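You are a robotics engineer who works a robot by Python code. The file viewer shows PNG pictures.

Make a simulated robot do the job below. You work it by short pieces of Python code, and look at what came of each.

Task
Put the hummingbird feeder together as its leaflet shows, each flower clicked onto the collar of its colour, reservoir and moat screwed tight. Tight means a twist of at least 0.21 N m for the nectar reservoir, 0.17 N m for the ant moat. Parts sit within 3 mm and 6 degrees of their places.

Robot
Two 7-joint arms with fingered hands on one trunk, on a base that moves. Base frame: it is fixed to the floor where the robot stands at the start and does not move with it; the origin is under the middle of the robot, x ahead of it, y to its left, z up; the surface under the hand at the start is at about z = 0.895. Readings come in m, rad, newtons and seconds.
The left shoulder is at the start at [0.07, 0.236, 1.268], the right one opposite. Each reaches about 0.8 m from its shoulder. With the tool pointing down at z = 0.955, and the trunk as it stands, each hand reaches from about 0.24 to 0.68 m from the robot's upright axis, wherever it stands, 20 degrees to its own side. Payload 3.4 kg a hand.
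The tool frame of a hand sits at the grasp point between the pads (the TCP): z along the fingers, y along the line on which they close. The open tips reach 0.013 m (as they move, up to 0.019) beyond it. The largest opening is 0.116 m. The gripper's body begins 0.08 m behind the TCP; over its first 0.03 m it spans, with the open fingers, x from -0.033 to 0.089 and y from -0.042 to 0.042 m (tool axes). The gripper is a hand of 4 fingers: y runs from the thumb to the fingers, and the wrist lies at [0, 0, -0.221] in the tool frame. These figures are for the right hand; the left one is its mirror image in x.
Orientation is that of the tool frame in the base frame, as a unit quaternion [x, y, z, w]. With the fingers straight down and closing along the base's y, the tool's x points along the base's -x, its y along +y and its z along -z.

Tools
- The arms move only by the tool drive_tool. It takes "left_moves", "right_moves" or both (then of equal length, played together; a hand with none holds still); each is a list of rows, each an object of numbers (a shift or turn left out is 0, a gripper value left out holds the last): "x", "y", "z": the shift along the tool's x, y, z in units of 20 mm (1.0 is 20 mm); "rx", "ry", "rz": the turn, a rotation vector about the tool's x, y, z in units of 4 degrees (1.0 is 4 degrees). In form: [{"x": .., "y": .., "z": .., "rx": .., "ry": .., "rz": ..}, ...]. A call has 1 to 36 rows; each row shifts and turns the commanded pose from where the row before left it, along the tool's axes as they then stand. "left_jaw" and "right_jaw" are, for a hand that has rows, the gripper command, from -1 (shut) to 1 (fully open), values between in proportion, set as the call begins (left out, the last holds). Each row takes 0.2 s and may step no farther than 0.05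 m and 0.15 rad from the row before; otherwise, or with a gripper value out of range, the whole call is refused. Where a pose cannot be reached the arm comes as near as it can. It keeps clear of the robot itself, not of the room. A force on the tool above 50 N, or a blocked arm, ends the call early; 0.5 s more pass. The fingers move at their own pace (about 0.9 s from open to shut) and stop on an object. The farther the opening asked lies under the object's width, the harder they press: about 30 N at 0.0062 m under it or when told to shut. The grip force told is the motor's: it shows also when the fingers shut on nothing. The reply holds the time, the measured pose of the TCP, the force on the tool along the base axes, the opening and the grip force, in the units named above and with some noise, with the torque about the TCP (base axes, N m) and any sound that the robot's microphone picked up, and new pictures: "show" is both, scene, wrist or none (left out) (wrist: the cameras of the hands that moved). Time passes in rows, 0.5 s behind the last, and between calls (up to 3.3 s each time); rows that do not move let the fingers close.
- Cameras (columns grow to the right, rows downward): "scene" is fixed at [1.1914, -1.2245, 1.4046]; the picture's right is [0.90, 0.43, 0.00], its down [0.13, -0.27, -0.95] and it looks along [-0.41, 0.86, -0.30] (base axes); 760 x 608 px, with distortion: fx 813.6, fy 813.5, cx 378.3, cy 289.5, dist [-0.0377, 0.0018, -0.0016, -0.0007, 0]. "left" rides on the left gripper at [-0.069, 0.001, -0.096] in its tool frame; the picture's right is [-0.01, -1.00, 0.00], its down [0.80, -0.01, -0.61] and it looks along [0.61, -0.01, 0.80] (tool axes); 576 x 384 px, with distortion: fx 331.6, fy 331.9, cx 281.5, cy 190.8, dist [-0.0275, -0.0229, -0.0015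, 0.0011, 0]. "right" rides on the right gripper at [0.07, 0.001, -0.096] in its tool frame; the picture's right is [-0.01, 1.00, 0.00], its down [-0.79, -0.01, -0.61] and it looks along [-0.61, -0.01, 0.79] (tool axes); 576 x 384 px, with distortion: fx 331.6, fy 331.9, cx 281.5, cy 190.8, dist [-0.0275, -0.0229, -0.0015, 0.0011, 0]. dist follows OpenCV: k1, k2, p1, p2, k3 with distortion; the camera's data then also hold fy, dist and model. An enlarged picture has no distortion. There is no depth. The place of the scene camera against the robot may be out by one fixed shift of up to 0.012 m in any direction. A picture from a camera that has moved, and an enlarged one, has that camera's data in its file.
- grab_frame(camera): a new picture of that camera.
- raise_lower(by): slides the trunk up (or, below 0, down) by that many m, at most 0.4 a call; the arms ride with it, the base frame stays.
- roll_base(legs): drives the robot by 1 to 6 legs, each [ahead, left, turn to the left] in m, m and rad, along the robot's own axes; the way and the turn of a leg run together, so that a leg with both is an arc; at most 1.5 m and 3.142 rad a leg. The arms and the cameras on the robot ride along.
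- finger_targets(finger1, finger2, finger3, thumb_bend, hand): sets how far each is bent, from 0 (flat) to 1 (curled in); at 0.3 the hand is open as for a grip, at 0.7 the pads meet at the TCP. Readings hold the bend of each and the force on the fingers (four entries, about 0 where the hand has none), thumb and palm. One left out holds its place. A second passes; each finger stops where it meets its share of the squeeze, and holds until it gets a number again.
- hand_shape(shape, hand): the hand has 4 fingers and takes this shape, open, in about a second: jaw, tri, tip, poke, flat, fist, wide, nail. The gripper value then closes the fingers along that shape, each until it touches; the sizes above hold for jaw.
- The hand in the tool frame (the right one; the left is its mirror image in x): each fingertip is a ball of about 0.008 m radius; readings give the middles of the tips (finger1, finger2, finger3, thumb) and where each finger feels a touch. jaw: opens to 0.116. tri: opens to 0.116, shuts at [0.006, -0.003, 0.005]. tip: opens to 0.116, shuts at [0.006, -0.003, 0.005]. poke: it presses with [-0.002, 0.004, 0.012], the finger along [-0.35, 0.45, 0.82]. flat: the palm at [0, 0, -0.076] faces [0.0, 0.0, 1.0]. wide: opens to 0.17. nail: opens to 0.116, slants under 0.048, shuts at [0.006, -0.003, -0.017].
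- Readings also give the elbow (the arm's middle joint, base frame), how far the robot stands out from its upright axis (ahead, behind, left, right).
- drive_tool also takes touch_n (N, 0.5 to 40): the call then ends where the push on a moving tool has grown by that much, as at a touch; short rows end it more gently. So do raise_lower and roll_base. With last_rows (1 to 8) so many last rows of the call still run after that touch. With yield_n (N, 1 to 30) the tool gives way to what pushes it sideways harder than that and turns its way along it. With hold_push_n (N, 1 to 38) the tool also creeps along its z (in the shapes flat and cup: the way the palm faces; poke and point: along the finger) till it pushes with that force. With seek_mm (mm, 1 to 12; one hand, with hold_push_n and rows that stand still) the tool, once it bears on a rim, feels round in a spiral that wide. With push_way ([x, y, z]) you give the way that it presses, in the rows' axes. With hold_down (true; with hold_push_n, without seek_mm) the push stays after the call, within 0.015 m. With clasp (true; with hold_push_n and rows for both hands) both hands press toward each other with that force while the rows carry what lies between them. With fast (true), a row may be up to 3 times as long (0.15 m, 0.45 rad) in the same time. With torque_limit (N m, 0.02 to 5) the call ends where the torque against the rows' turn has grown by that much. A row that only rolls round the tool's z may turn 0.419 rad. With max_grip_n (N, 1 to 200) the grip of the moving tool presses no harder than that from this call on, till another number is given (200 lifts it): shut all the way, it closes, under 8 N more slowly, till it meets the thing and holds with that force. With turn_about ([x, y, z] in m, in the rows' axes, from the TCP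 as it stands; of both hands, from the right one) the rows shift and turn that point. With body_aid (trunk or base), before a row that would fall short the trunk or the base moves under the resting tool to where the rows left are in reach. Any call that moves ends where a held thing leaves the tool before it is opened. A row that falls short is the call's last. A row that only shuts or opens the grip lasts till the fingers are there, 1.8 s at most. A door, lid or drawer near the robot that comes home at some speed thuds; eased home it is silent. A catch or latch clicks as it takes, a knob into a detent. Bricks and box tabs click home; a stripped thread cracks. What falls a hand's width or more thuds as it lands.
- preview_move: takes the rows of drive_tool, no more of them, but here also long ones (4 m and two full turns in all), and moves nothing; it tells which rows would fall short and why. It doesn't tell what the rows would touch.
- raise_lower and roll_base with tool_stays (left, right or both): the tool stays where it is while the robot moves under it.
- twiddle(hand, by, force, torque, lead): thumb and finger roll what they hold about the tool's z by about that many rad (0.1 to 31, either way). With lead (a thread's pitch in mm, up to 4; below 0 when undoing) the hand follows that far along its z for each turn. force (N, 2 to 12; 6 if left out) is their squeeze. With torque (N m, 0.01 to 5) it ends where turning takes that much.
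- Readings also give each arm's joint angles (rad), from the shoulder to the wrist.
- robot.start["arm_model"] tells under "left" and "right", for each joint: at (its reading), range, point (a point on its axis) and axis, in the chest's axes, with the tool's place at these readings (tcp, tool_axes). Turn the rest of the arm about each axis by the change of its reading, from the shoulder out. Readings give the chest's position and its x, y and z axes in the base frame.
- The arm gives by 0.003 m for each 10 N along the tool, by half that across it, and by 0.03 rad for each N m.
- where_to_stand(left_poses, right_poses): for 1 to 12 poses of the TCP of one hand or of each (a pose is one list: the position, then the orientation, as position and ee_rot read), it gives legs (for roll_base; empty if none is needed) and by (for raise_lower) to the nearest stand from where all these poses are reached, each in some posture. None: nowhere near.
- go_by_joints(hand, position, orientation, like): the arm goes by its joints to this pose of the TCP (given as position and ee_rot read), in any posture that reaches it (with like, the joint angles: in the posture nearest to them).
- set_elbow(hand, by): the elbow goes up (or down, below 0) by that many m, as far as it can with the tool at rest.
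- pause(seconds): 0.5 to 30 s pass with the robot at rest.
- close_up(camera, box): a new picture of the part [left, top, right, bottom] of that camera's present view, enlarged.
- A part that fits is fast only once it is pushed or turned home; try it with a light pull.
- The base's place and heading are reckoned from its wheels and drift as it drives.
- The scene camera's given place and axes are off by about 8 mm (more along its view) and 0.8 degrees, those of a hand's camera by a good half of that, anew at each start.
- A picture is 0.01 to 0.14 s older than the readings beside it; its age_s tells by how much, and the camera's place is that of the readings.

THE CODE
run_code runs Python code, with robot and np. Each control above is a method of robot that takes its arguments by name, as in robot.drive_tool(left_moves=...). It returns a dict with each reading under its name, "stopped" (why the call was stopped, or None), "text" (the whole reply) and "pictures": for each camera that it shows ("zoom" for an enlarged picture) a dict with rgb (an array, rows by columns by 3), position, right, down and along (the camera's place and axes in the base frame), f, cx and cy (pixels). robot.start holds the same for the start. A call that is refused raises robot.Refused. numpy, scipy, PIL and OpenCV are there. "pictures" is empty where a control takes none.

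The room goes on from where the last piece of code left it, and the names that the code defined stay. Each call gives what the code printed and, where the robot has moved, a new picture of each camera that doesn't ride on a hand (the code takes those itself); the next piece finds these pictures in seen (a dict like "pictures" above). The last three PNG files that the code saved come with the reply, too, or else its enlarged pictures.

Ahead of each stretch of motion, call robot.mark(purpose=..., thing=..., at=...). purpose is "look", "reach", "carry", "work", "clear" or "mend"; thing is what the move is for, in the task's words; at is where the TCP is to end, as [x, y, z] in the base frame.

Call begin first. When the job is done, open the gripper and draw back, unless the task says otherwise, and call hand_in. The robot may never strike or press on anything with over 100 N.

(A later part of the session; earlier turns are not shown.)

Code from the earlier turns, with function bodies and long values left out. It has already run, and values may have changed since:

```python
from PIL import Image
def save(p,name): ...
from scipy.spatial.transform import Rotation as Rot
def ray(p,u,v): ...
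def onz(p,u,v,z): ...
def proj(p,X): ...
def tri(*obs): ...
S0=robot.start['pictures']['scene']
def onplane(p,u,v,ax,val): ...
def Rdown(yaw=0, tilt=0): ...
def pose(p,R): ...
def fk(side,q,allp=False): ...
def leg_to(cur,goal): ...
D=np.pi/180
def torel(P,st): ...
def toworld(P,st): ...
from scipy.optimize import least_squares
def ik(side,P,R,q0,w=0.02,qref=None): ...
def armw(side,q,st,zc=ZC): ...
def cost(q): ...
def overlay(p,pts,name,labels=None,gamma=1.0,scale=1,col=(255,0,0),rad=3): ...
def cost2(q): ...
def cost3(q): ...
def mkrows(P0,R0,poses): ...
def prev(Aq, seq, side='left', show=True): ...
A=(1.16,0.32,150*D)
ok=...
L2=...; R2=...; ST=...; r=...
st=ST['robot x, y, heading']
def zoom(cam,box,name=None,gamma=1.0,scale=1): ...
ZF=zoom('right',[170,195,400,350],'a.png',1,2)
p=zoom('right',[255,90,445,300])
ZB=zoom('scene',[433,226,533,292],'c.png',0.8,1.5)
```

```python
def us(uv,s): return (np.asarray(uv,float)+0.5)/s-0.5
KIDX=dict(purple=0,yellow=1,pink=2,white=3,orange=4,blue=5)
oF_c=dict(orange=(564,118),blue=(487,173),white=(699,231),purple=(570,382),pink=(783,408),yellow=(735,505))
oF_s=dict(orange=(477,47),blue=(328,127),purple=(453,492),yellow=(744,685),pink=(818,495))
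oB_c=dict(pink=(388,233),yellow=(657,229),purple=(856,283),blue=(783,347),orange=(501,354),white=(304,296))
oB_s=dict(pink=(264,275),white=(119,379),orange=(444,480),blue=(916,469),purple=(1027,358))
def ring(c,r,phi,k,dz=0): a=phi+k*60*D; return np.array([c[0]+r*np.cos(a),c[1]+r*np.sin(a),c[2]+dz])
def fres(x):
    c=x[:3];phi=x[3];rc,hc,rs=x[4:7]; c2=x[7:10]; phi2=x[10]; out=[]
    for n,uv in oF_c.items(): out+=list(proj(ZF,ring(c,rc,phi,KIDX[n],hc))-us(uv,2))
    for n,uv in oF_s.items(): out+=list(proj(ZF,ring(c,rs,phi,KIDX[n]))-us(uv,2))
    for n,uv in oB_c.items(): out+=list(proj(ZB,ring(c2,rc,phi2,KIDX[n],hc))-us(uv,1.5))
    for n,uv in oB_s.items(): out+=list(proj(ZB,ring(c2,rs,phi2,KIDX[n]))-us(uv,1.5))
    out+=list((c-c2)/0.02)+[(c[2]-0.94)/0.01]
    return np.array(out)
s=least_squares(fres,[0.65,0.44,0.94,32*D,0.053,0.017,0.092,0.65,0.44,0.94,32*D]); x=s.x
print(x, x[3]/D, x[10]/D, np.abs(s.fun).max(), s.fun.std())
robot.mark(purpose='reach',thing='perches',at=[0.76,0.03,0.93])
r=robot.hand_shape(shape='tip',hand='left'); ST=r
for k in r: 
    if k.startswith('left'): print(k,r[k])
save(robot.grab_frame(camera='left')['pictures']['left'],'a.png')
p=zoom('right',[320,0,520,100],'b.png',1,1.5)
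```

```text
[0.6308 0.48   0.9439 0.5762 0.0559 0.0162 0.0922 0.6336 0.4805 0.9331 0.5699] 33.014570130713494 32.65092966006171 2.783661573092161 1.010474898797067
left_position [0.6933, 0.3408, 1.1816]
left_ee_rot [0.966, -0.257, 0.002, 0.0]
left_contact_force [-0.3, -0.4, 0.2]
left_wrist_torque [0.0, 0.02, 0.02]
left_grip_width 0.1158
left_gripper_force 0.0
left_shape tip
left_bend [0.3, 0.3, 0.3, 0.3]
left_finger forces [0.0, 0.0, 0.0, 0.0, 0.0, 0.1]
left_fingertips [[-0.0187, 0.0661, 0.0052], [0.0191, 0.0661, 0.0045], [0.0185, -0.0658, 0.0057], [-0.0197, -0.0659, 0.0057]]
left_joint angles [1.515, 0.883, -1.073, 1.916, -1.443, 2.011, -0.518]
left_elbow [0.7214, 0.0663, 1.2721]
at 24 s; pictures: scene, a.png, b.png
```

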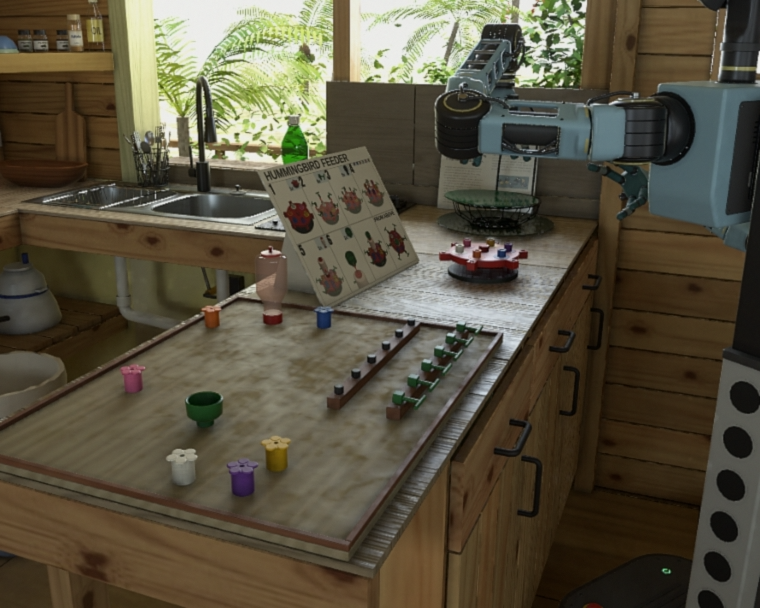

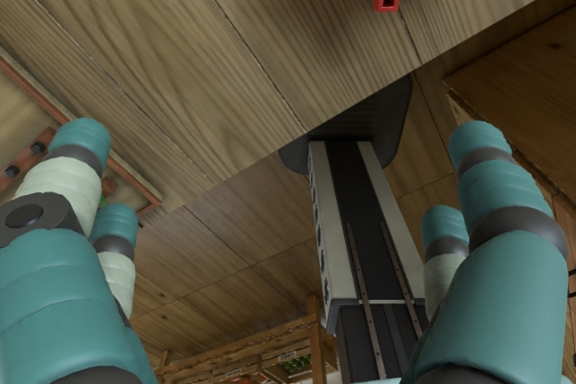

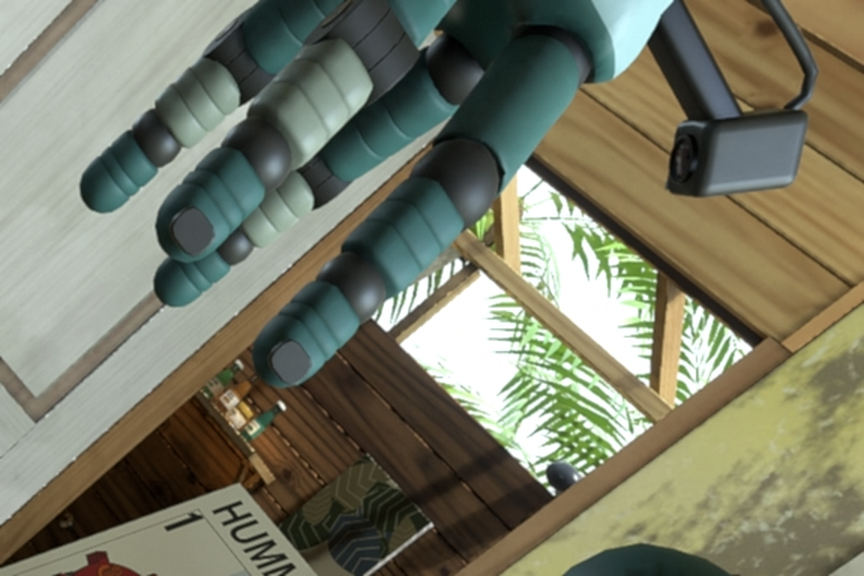

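```python
FX=x.copy()
Zr=zoom('right',[110,0,230,85],'a.png',1,1.5)
Zl=zoom('left',[0,110,180,230],'b.png',0.8,1.5)
Zs=zoom('scene',[500,480,760,608],'c.png',0.6,1.3)
print(onz(L2,38,148,0.934),onz(L2,12,172,0.934),tri((L2,38,148),(R2,197,66)))
print('purple socket',tri((L2,387,3),(ZF,*us((453,492),2))))
print('base corner',onz(S0,567,592,0.2),onz(S0,567,592,0.25), 'cab',onz(S0,530,608,0.0),onz(S0,590,485,0.0))
print('table edge',onz(L2,190,205,0.885),onz(L2,530,5,0.885))
```

```text
[0.66   0.0194 0.934 ] [ 0.665  -0.0433  0.934 ] (array([0.6588, 0.0137, 0.9256]), [np.float64(0.0027234183928861646), np.float64(0.002723418392886167)])
purple socket (array([0.7038, 0.479 , 0.9231]), [np.float64(0.04487712863437749), np.float64(0.04487712863437754)])
base corner [0.91   0.3443 0.2   ] [0.9217 0.2792 0.25  ] cab [0.7921 0.5015 0.    ] [0.8044 1.17   0.    ]
table edge [0.8495 0.0903 0.885 ] [0.8069 0.5832 0.885 ]
at 24 s; pictures: a.png, b.png, c.png
```

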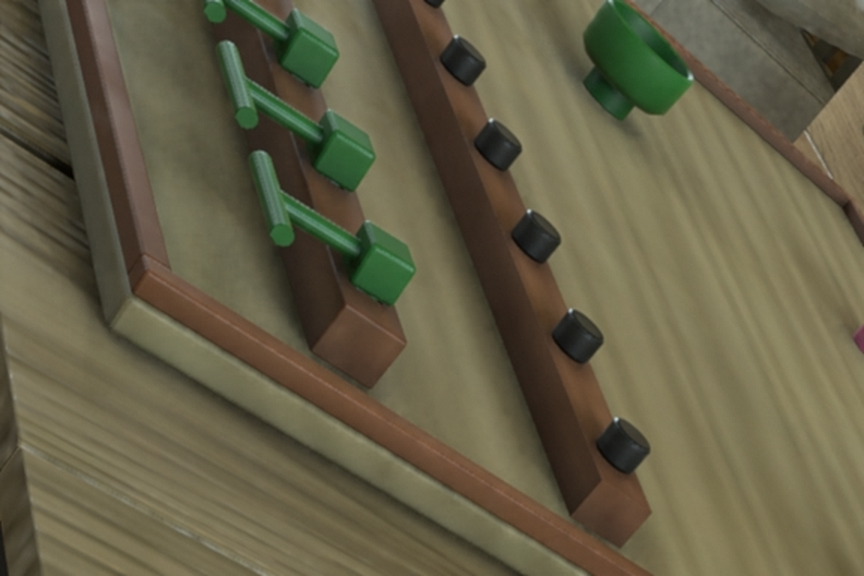

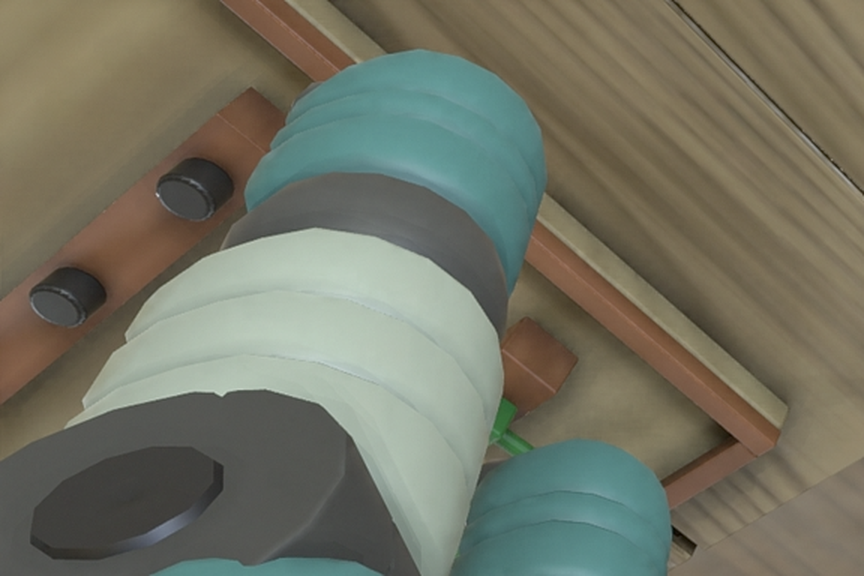

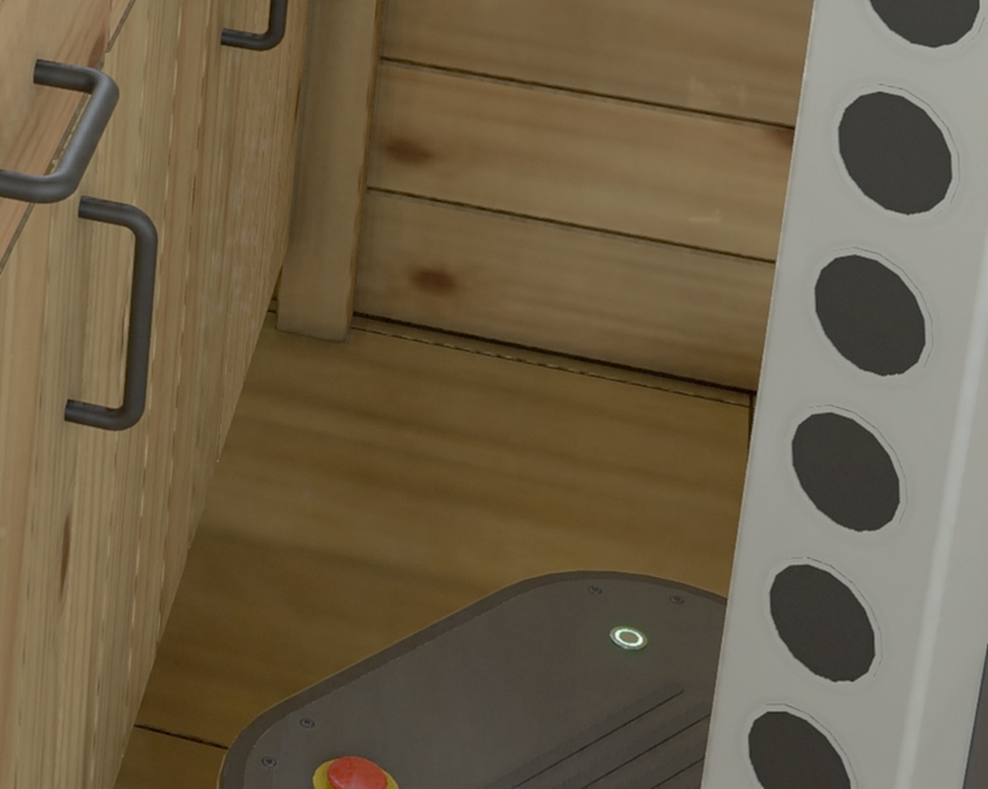

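```python
print('blue socket',tri((L2,387,3),(ZF,*us((328,127),2))))
A=(1.133,0.345,148*D)
robot.mark(purpose='reach',thing='perch',at=[0.748,0.023,0.99])
r=robot.roll_base(legs=[leg_to(st,A)]); ST=r; st=r['robot x, y, heading']; print(st,r['stopped'],r['right_elbow'],r['chest position'])
from scipy.interpolate import PchipInterpolator
def getR(r,side='left'): return Rot.from_quat(r[side+'_ee_rot'])
def yawof(R):
    v=R.apply([-1,0,0]); return np.arctan2(v[1],v[0])/D
CMD={}
def sync(side='left',yawnear=None):
    R=getR(ST,side); y=yawof(R)
    ref=CMD.get(side,{}).get('yaw',y) if yawnear is None else yawnear
    y=y+360*round((ref-y)/360)
    CMD[side]=dict(P=np.array(ST[side+'_position']),R=R,yaw=y)
sync('left',150)
def jawv(w): return float(np.clip(2*w/0.116-1,-1,1))
def show(r,side='left'):
    print('t',r['time'],'stop:',r['stopped'],'| P',r[side+'_position'],'yaw %.1f'%yawof(getR(r,side)),'F',r[side+'_contact_force'],'T',r[side+'_wrist_torque'],'w',r[side+'_grip_width'],'g',r[side+'_gripper_force'])
    print('   q',r[side+'_joint angles'],'elb',r[side+'_elbow'],'chest z',r['chest position'][2],'Relb',r['right_elbow'])
    ex={k:v for k,v in r.items() if k not in robot.start}
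    if ex: print('   ',ex)
def path(wps,side='left',step=0.045,rstep=8.0,ease=True,nmin=1):
    # wps: (x,y,z,yaw[,tilt]); smooth curve from the commanded pose through them
    c=CMD[side]; W=np.array([[*c['P'],c['yaw'],c.get('tilt',0)]]+[list(w)+[0]*(5-len(w)) for w in wps],float)
    def seg(a,b): return np.maximum(np.linalg.norm((b-a)[...,:3],axis=-1)/step,np.linalg.norm((b-a)[...,3:],axis=-1)/rstep)
    s=np.r_[0,np.cumsum(np.maximum(seg(W[:-1],W[1:]),1e-3))]
    f=PchipInterpolator(s,W,axis=0); t=np.linspace(0,s[-1],600); Q=f(t)
    L=np.r_[0,np.cumsum(seg(Q[:-1],Q[1:]))]
    n=max(nmin,int(np.ceil(L[-1])))
    wts=np.ones(n)
    if ease and n>=3 and n+1<=36: wts=np.r_[0.55,np.ones(n-1),0.45]
    u=np.cumsum(wts)/wts.sum()*L[-1]
    Qs=f(np.interp(u,L,t)); Qs[-1]=W[-1]
    return Qs
def move(wps,side='left',w=None,still=0,quiet=False,Qs=None,step=0.045,rstep=8.0,ease=True,nmin=1,**kw):
    global ST
    if Qs is None: Qs=path(wps,side,step,rstep,ease,nmin)
    c=CMD[side]; poses=[(q[:3],Rdown(q[3],q[4])) for q in Qs]
    rows=mkrows(c['P'],c['R'],poses)+[{}]*still
    args={side+'_moves':rows}
    if w is not None: args[side+'_jaw']=jawv(w)
    r=robot.drive_tool(**args,**kw); ST=r
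    CMD[side]=dict(P=poses[-1][0].copy(),R=poses[-1][1],yaw=Qs[-1][3],tilt=Qs[-1][4])
    if not quiet:
        show(r,side); print('   err mm',(np.array(r[side+'_position'])-poses[-1][0])*1000,'deg',(getR(r,side)*poses[-1][1].inv()).as_rotvec()/D,'rows',len(rows))
    return r
def pv(wps,side='left',**k):
    Qs=path(wps,side,**k); c=CMD[side]
    return robot.preview_move(**{side+'_moves':mkrows(c['P'],c['R'],[(q[:3],Rdown(q[3],q[4])) for q in Qs])})['text'].split('\n')[0]
wp=[(0.69,0.16,1.07,170),(0.742,0.023,0.995,184)]
t=pv(wp); print(t)
if t.startswith('every'):
    r=move(wp,w=0.034); print(r['left_fingertips'],r['left_bend'])
    L3=robot.grab_frame(camera='left')['pictures']['left']; save(L3,'a.png')
    zoom('scene',[400,230,540,350],'b.png')
```

```text
blue socket (array([0.7158, 0.4368, 0.945 ]), [np.float64(0.0028973243259772063), np.float64(0.0028973243259771035)])
[1.1328, 0.3475, 2.587] None [1.2006, 0.6619, 1.0069] [1.128, 0.347, 1.2687]
every row is in reach
t 28.6 stop: None | P [0.7402, 0.0238, 0.9948] yaw -176.2 F [-0.6, 0.4, -0.1] T [-0.01, 0.07, 0.02] w 0.0326 g 0.0
   q [1.241, 2.485, -1.648, 2.402, -1.599, 1.194, -1.037] elb [1.0043, -0.0753, 1.3331] chest z 1.2678 Relb [1.1998, 0.6605, 1.0055]
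    {"left joints allow a turn about the tool's z of": [1.92, -4.014]}
   err mm [-1.8  0.8 -0.2] deg [-0.1066 -0.2331 -0.2161] rows 11
[[-0.0196, 0.0255, 0.0046], [0.0197, 0.0257, 0.0052], [0.0189, -0.0255, 0.0046], [-0.0188, -0.0246, 0.005]] [0.58, 0.58, 0.59, 0.59]
at 29 s; pictures: scene, a.png, b.png
```

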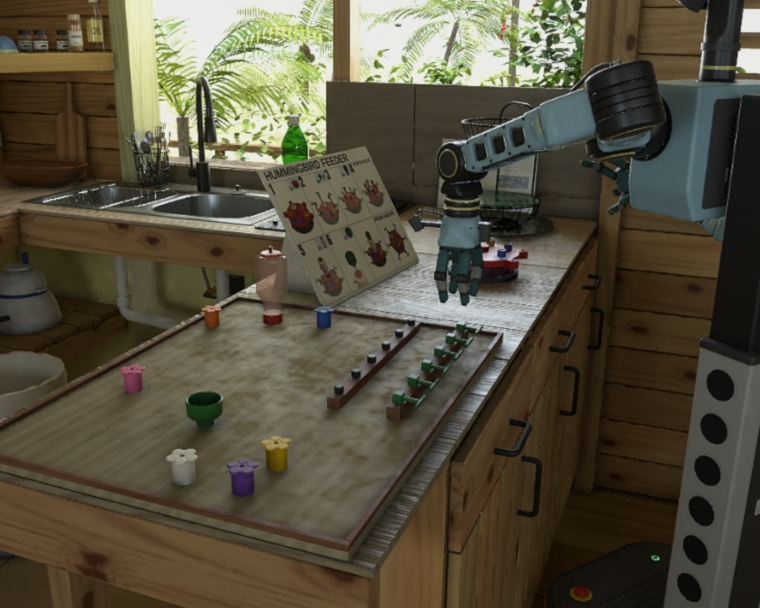

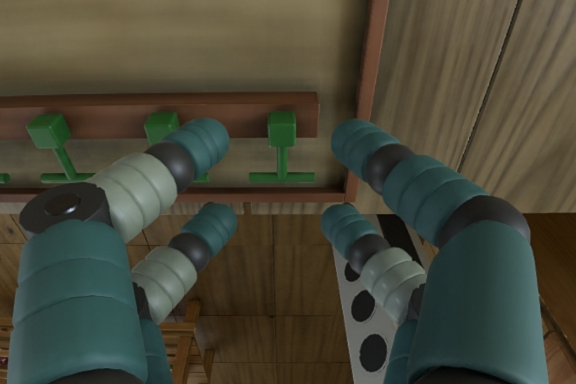

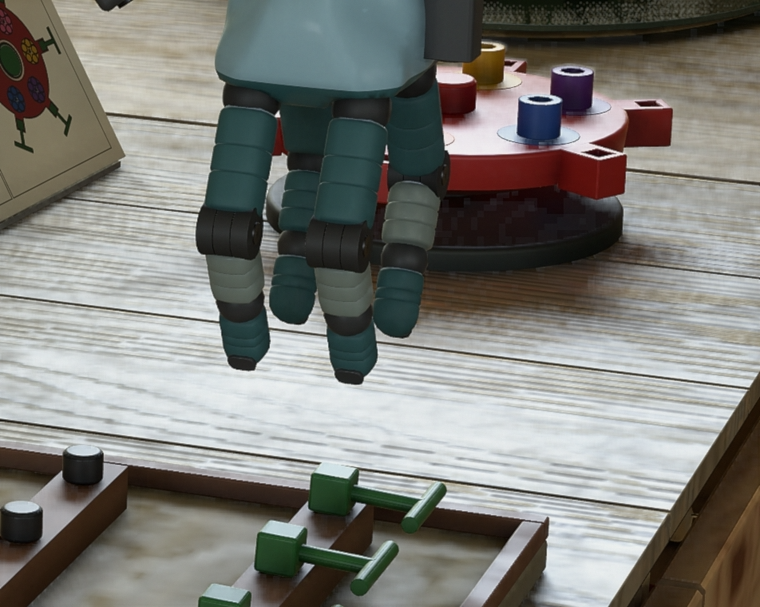

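```python
ps=[robot.grab_frame(camera='left') for i in range(4)]
print(ps[0].keys())
for p in ps: print(p['pictures']['left']['position'],p['pictures']['left']['along'])
Za=zoom('left',[190,85,380,212],'a.png',0.8,2)
Zb=zoom('scene',[445,312,490,348],'b.png',0.7,1.3)
Zc=zoom('right',[130,0,250,80],'c.png',0.9,2)
P=np.array(ST['left_position']);R=getR(ST)
print('cam in tool',R.inv().apply(Za['position']-P),R.inv().apply(Za['along']),R.inv().apply(Za['right']))
for t in ST['left_fingertips']: print(t,(proj(Za,P+R.apply(t))+0.5)*2-0.5, proj(L3,P+R.apply(t)))
```

```text
dict_keys(['stopped', 'text', 'taken', 'pictures'])
[0.672  0.0187 1.0899] [ 0.6078  0.0448 -0.7928]
[0.672  0.0187 1.0899] [ 0.6078  0.0448 -0.7928]
[0.672  0.0187 1.0899] [ 0.6078  0.0448 -0.7928]
[0.672  0.0187 1.0899] [ 0.6078  0.0448 -0.7928]
cam in tool [-0.068   0.0008 -0.0954] [ 0.6063 -0.0063  0.7952] [-0.0104 -0.9999  0.0001]
[-0.0196, 0.0255, 0.0046] [ 92.7319 229.824 ] [204.868  122.7789]
[0.0197, 0.0257, 0.0052] [168.2057 768.7373] [217.2812 212.1114]
[0.0189, -0.0255, 0.0046] [939.1925 771.7462] [345.0747 212.6296]
[-0.0188, -0.0246, 0.005] [1008.6802  248.8253] [356.5687 125.8536]
at 29 s; pictures: a.png, b.png, c.png
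```

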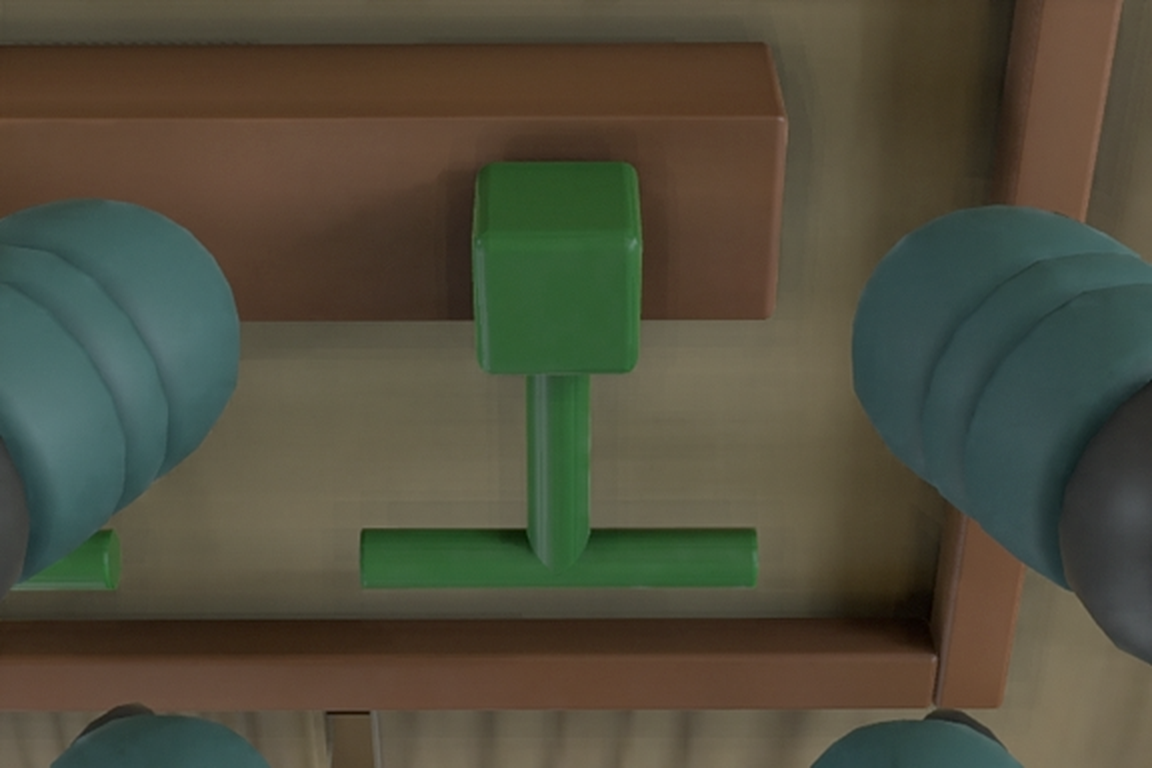

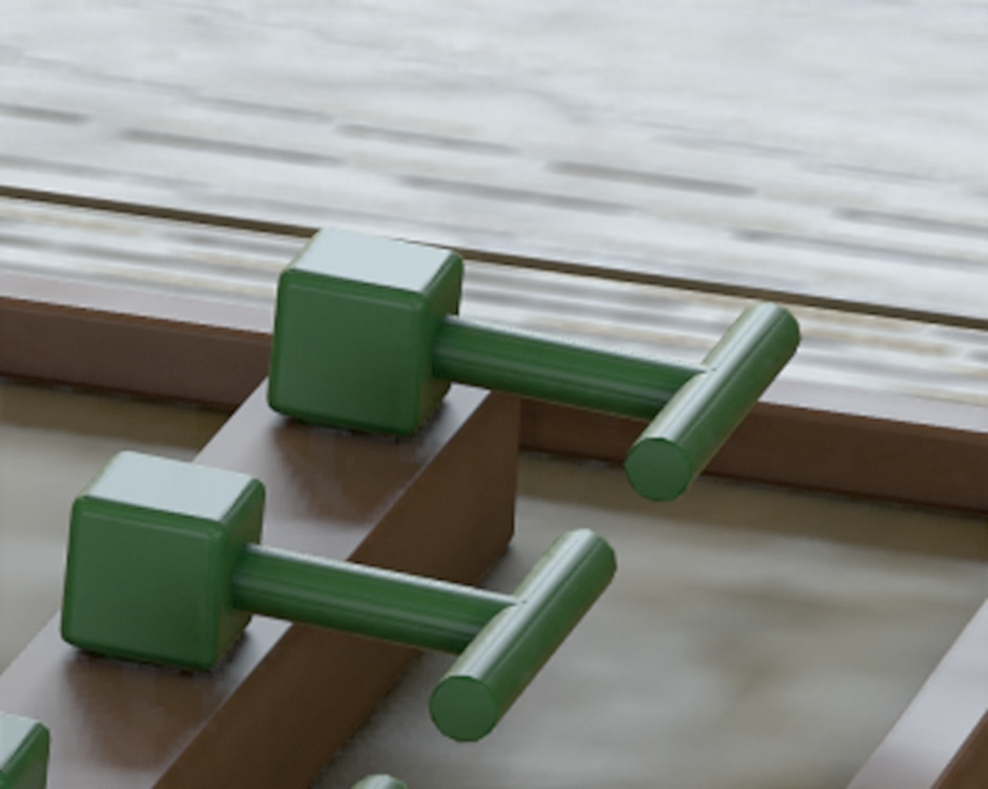

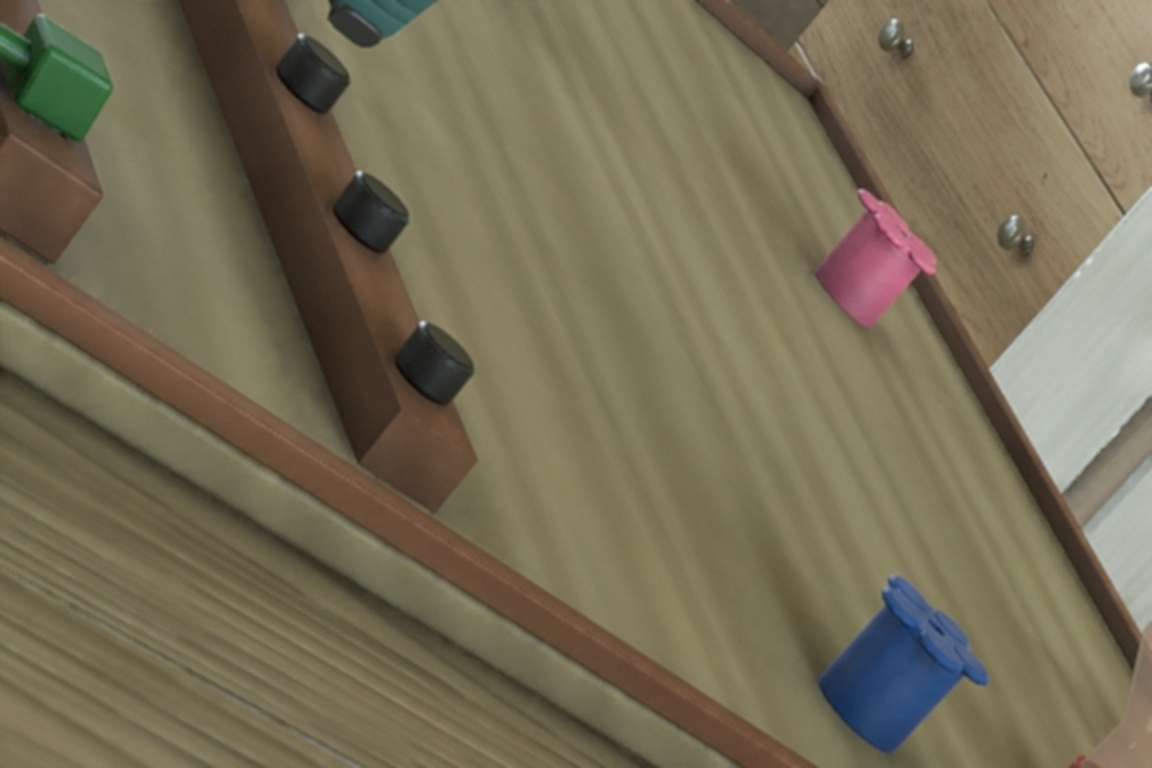

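```python
def shifted(p,dp=(0,0,0),dr=(0,0,0)):
    q=dict(p); M=np.array([p['right'],p['down'],p['along']]).T
    q['position']=p['position']+M@np.asarray(dp,float); M2=M@Rot.from_rotvec(dr).as_matrix()
    q['right'],q['down'],q['along']=M2.T; return q
for dp in [(0,0,0),(0,-0.005,0)]:
    q=shifted(Za,dp)
    for z in (0.93,0.935,0.94,0.945):
        a=onz(q,*us((472,243),2),z);b=onz(q,*us((643,243),2),z);c=onz(q,*us((557,374),2),z)
        print(dp,z,'top centre',onz(q,*us((557,306),2),z),'w',round(np.linalg.norm(a-b),4),'spacing',round(np.linalg.norm(onz(q,*us((120,560),2),z-0.007)-onz(q,*us((758,558),2),z-0.007)),4),'T',onz(q,*us((559,558),2),z-0.007))
Zs=zoom('scene',[428,270,498,345],'a.png',0.7,1.5)
for t in ST['left_fingertips']: print(t,(proj(Zs,P+R.apply(t))+0.5)*1.5-0.5)
print(Zs['f'])
```

```text
(0, 0, 0) 0.93 top centre [0.757 0.025 0.93 ] w 0.015 spacing 0.0652 T [0.7894 0.0276 0.923 ]
(0, 0, 0) 0.935 top centre [0.7543 0.0248 0.935 ] w 0.0145 spacing 0.0633 T [0.7859 0.0274 0.928 ]
(0, 0, 0) 0.94 top centre [0.7517 0.0246 0.94  ] w 0.014 spacing 0.0613 T [0.7823 0.0271 0.933 ]
(0, 0, 0) 0.945 top centre [0.749  0.0244 0.945 ] w 0.0136 spacing 0.0594 T [0.7788 0.0268 0.938 ]
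(0, -0.005, 0) 0.93 top centre [0.7514 0.0245 0.93  ] w 0.0147 spacing 0.064 T [0.7833 0.0272 0.923 ]
(0, -0.005, 0) 0.935 top centre [0.7488 0.0243 0.935 ] w 0.0142 spacing 0.0621 T [0.7798 0.0269 0.928 ]
(0, -0.005, 0) 0.94 top centre [0.7461 0.0241 0.94  ] w 0.0138 spacing 0.0601 T [0.7763 0.0266 0.933 ]
(0, -0.005, 0) 0.945 top centre [0.7434 0.0239 0.945 ] w 0.0133 spacing 0.0582 T [0.7727 0.0264 0.938 ]
[-0.0196, 0.0255, 0.0046] [321.6092 252.1098]
[0.0197, 0.0257, 0.0052] [594.5901 288.031 ]
[0.0189, -0.0255, 0.0046] [690.0696 181.6206]
[-0.0188, -0.0246, 0.005] [433.1989 157.8453]
6573.7
at 29 s; pictures: a.png
```

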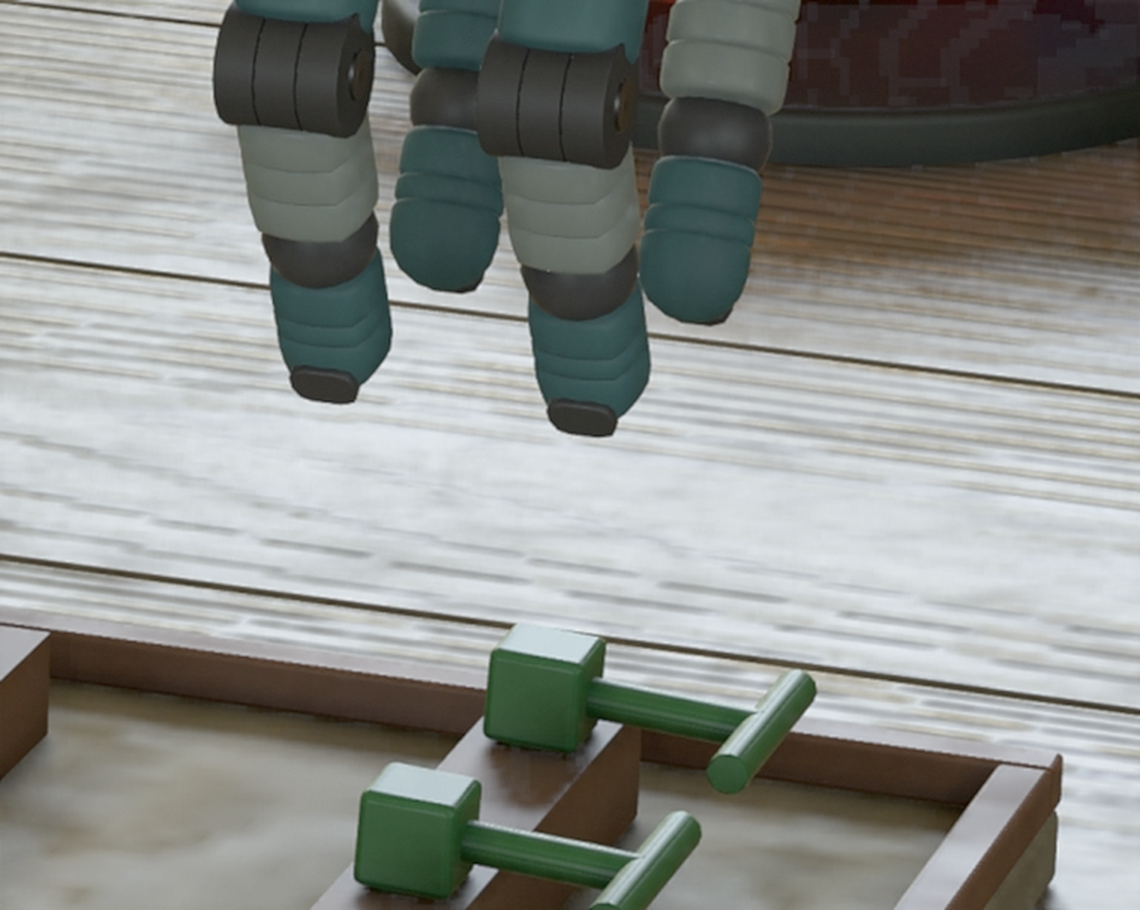

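```python
PP=np.array([-0.019,0,0.005])
def pw(x,y,z,yaw,tilt=0,pp=None):
    pp=PP if pp is None else pp
    return (*(np.array([x,y,z])-Rdown(yaw,tilt).apply(pp)),yaw,tilt)
def sync(side='left',yawnear=None):
    R=getR(ST,side); yv=R.apply([0,1,0]); y=np.arctan2(-yv[0],yv[1])/D
    ref=CMD.get(side,{}).get('yaw',y) if yawnear is None else yawnear
    y=y+360*round((ref-y)/360)
    t=np.arcsin(R.apply([-1,0,0])[2])/D
    CMD[side]=dict(P=np.array(ST[side+'_position']),R=R,yaw=y,tilt=t)
def pinch(r=None,pp=None):
    r=ST if r is None else r
    return np.array(r['left_position'])+getR(r).apply(PP if pp is None else pp)
LOG=[]
def snap(tag,box=None,name=None,cam='left',**k):
    if box is None:
        p=robot.grab_frame(camera=cam)['pictures'][cam]
        if name: save(p,name)
    else: p=zoom(cam,box,name,**k)
    p['tag']=tag; p['ST']=ST; LOG.append(p); return p
def boxat(cam,X,half,p=None):
    if p is None: p=robot.grab_frame(camera=cam)['pictures'][cam] if cam!='scene' else S0
    u,v=proj(p,X); H,W=p['rgb'].shape[:2]; hw=half; hh=half*H/W
    u=np.clip(u,hw,W-hw); v=np.clip(v,hh,H-hh)
    return [u-hw,v-hh,u+hw,v+hh]
# rack direction from the picture
q=shifted(Za,(0,-0.005,0)); a=onz(q,*us((0,119),2),0.926); b=onz(q,*us((775,117),2),0.926); print('rack dir',np.arctan2(*(b-a)[[1,0]])/D)
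a=onz(q,*us((362,558),2),0.933); b=onz(q,*us((757,557),2),0.933); print('T dir',np.arctan2(*(b-a)[[1,0]])/D)
sync()
robot.mark(purpose='reach',thing='perch',at=[0.76,0.025,0.945])
r=move([pw(0.7462,0.0241,0.962,184.6,-20)],rstep=6); sync()
La=snap('perch6 hover',[170,60,410,220],'a.png',gamma=0.8,scale=2)
r=move([pw(0.7462,0.0241,0.938,184.6,-20)],touch_n=3); sync(); print(pinch())
Lb=snap('perch6 at',[190,70,380,197],'b.png',gamma=0.8,scale=2)
Sb=snap('perch6 at',[438,300,498,348],'c.png',cam='scene',gamma=0.7,scale=1.5)
```

```text
rack dir 94.59294213238829
T dir 94.65224400144483
t 30.2 stop: None | P [0.7632, 0.0278, 0.9749] yaw -175.3 F [-0.1, -0.1, -0.5] T [-0.01, -0.01, 0.0] w 0.0326 g 0.0
   q [1.166, 2.248, -1.663, 2.197, -1.407, 1.382, -1.051] elb [0.9388, -0.0874, 1.3254] chest z 1.2678 Relb [1.1998, 0.6605, 1.0055]
    {"left joints allow a turn about the tool's z of": [1.92, -4.014]}
   err mm [0.9079 2.4053 1.7032] deg [0.414  0.2997 0.249 ] rows 5
t 31.7 stop: None | P [0.7623, 0.0232, 0.9485] yaw -175.2 F [0.0, -0.9, 0.6] T [0.0, 0.03, 0.02] w 0.0326 g 0.1
   q [1.145, 2.187, -1.728, 2.15, -1.442, 1.311, -1.047] elb [0.9256, -0.0851, 1.3174] chest z 1.2668 Relb [1.1998, 0.6605, 1.0055]
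    {"left joints allow a turn about the tool's z of": [1.92, -4.014]}
   err mm [ 0.0079 -2.1947 -0.6968] deg [-0.1318 -0.174   0.1462] rows 1
[0.7462 0.0218 0.9373]
at 32 s; pictures: scene, a.png, b.png, c.png
```

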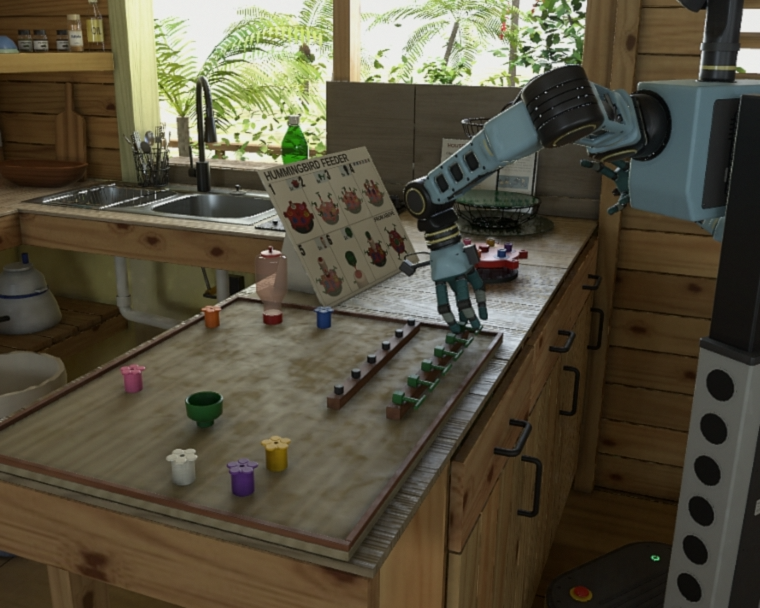

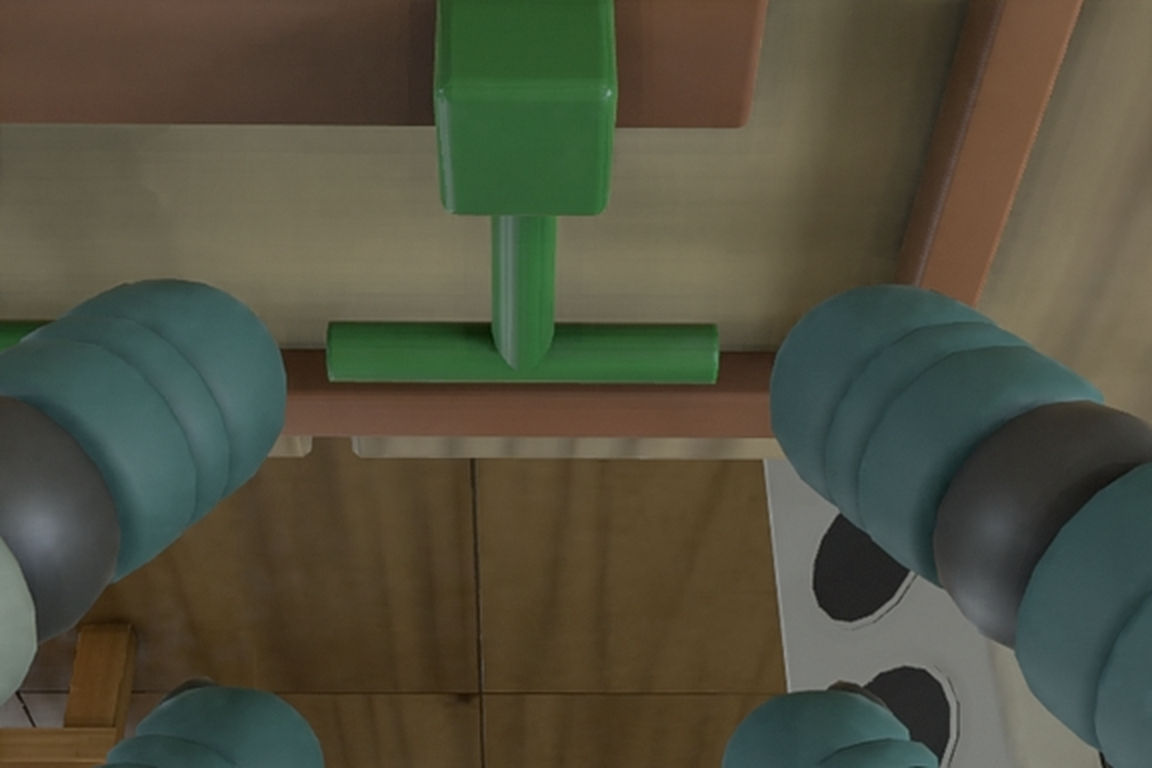

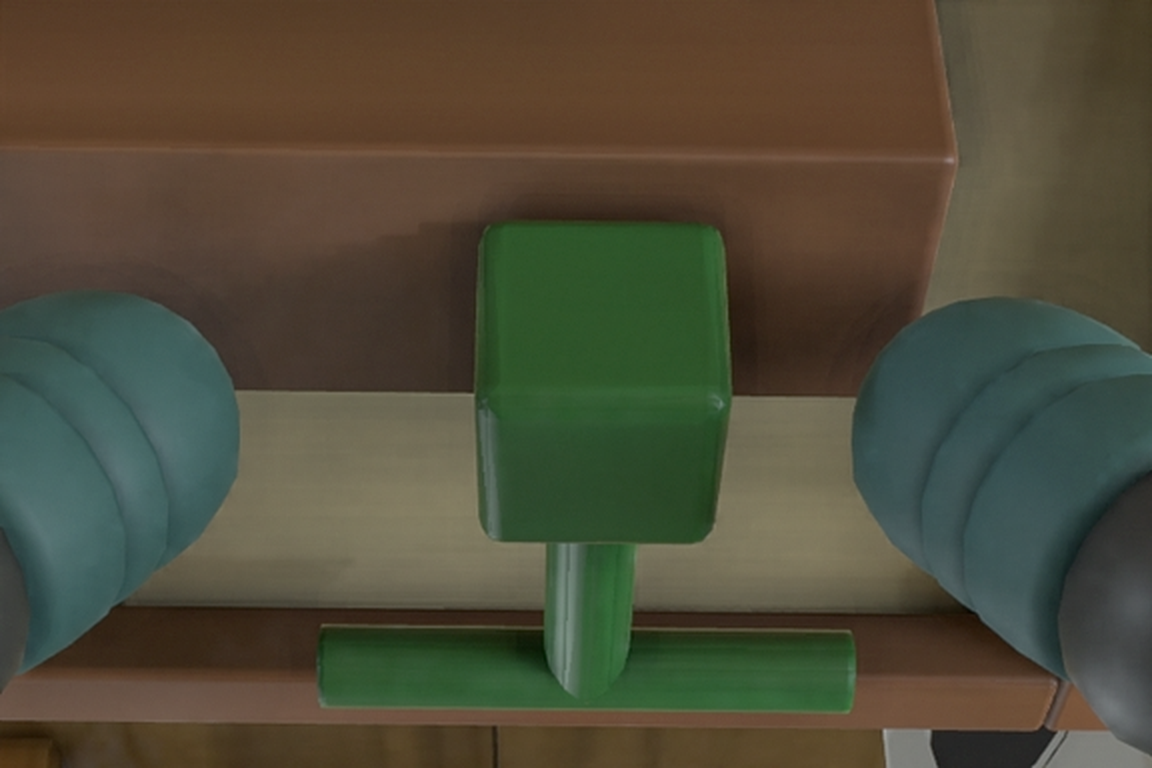

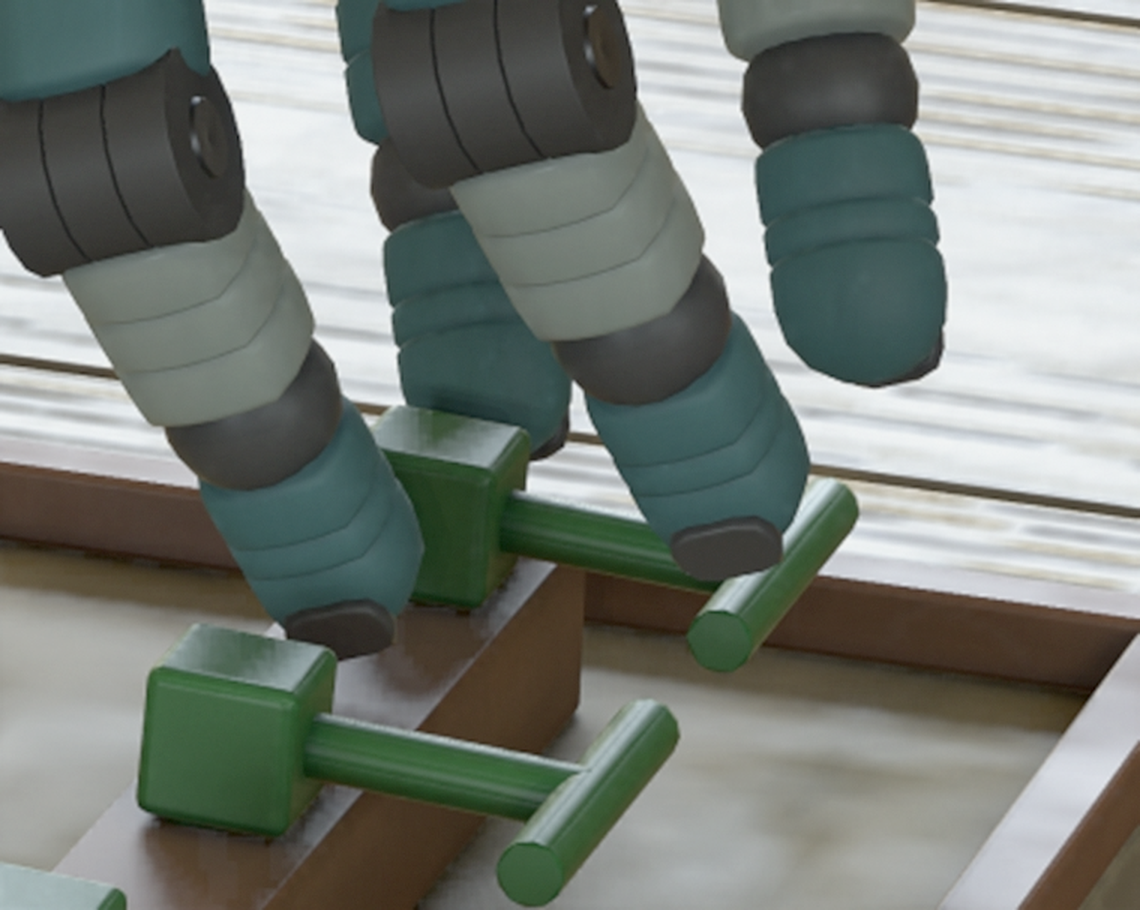

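```python
p0=pinch(); tgt=p0+[0.0022,0.0032,-0.0022]; print(tgt)
r=move([pw(*tgt,184.6,-20)],still=1)
r=move([pw(*tgt,184.6,-20)],w=0.007,max_grip_n=20,still=1); print(pinch(),r['left_fingertips'],r['left_finger forces'])
Lc=snap('perch6 grip',[190,70,380,197],'b.png',gamma=0.8,scale=2)
Sc=snap('perch6 grip',[438,300,498,348],'c.png',cam='scene',gamma=0.7,scale=1.5)
```

```text
[0.7484 0.025  0.9351]
t 32.2 stop: None | P [0.7657, 0.0264, 0.9462] yaw -175.2 F [0.2, -0.1, 0.1] T [0.01, 0.0, 0.0] w 0.0326 g 0.1
   q [1.141, 2.189, -1.733, 2.164, -1.449, 1.3, -1.037] elb [0.9235, -0.0826, 1.3213] chest z 1.2668 Relb [1.1998, 0.6605, 1.0055]
    {"left joints allow a turn about the tool's z of": [1.92, -4.014]}
   err mm [ 1.1625  0.0668 -0.0542] deg [-0.1318 -0.174   0.1462] rows 2
t 33.8 stop: None | P [0.7656, 0.0265, 0.9461] yaw -175.2 F [0.0, 0.7, 0.0] T [-0.01, -0.01, 0.04] w 0.0096 g 12.2
   q [1.141, 2.189, -1.733, 2.164, -1.449, 1.3, -1.037] elb [0.9235, -0.0826, 1.3213] chest z 1.2668 Relb [1.1998, 0.6605, 1.0055]
    {'left_mean force': [0.04, -0.04, 0.08], 'left_touch': [[-0.0183, 0.0083, 0.0045], None, None, [-0.019, -0.0064, 0.0041]], 'right_mean force': [0.07, 0.04, 0.2], "left joints allow a turn about the tool's z of": [1.92, -4.014]}
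   err mm [ 1.0625  0.1668 -0.1542] deg [-0.1318 -0.174   0.1462] rows 2
[0.7495 0.0251 0.9349] [[-0.0188, 0.0133, 0.0034], [0.0185, 0.0057, 0.0017], [0.0185, -0.0054, 0.0015], [-0.0195, -0.0115, 0.004]] [12.9, 0.1, 0.0, 0.0, 13.0, 0.0]
at 34 s; pictures: scene, b.png, c.png
```

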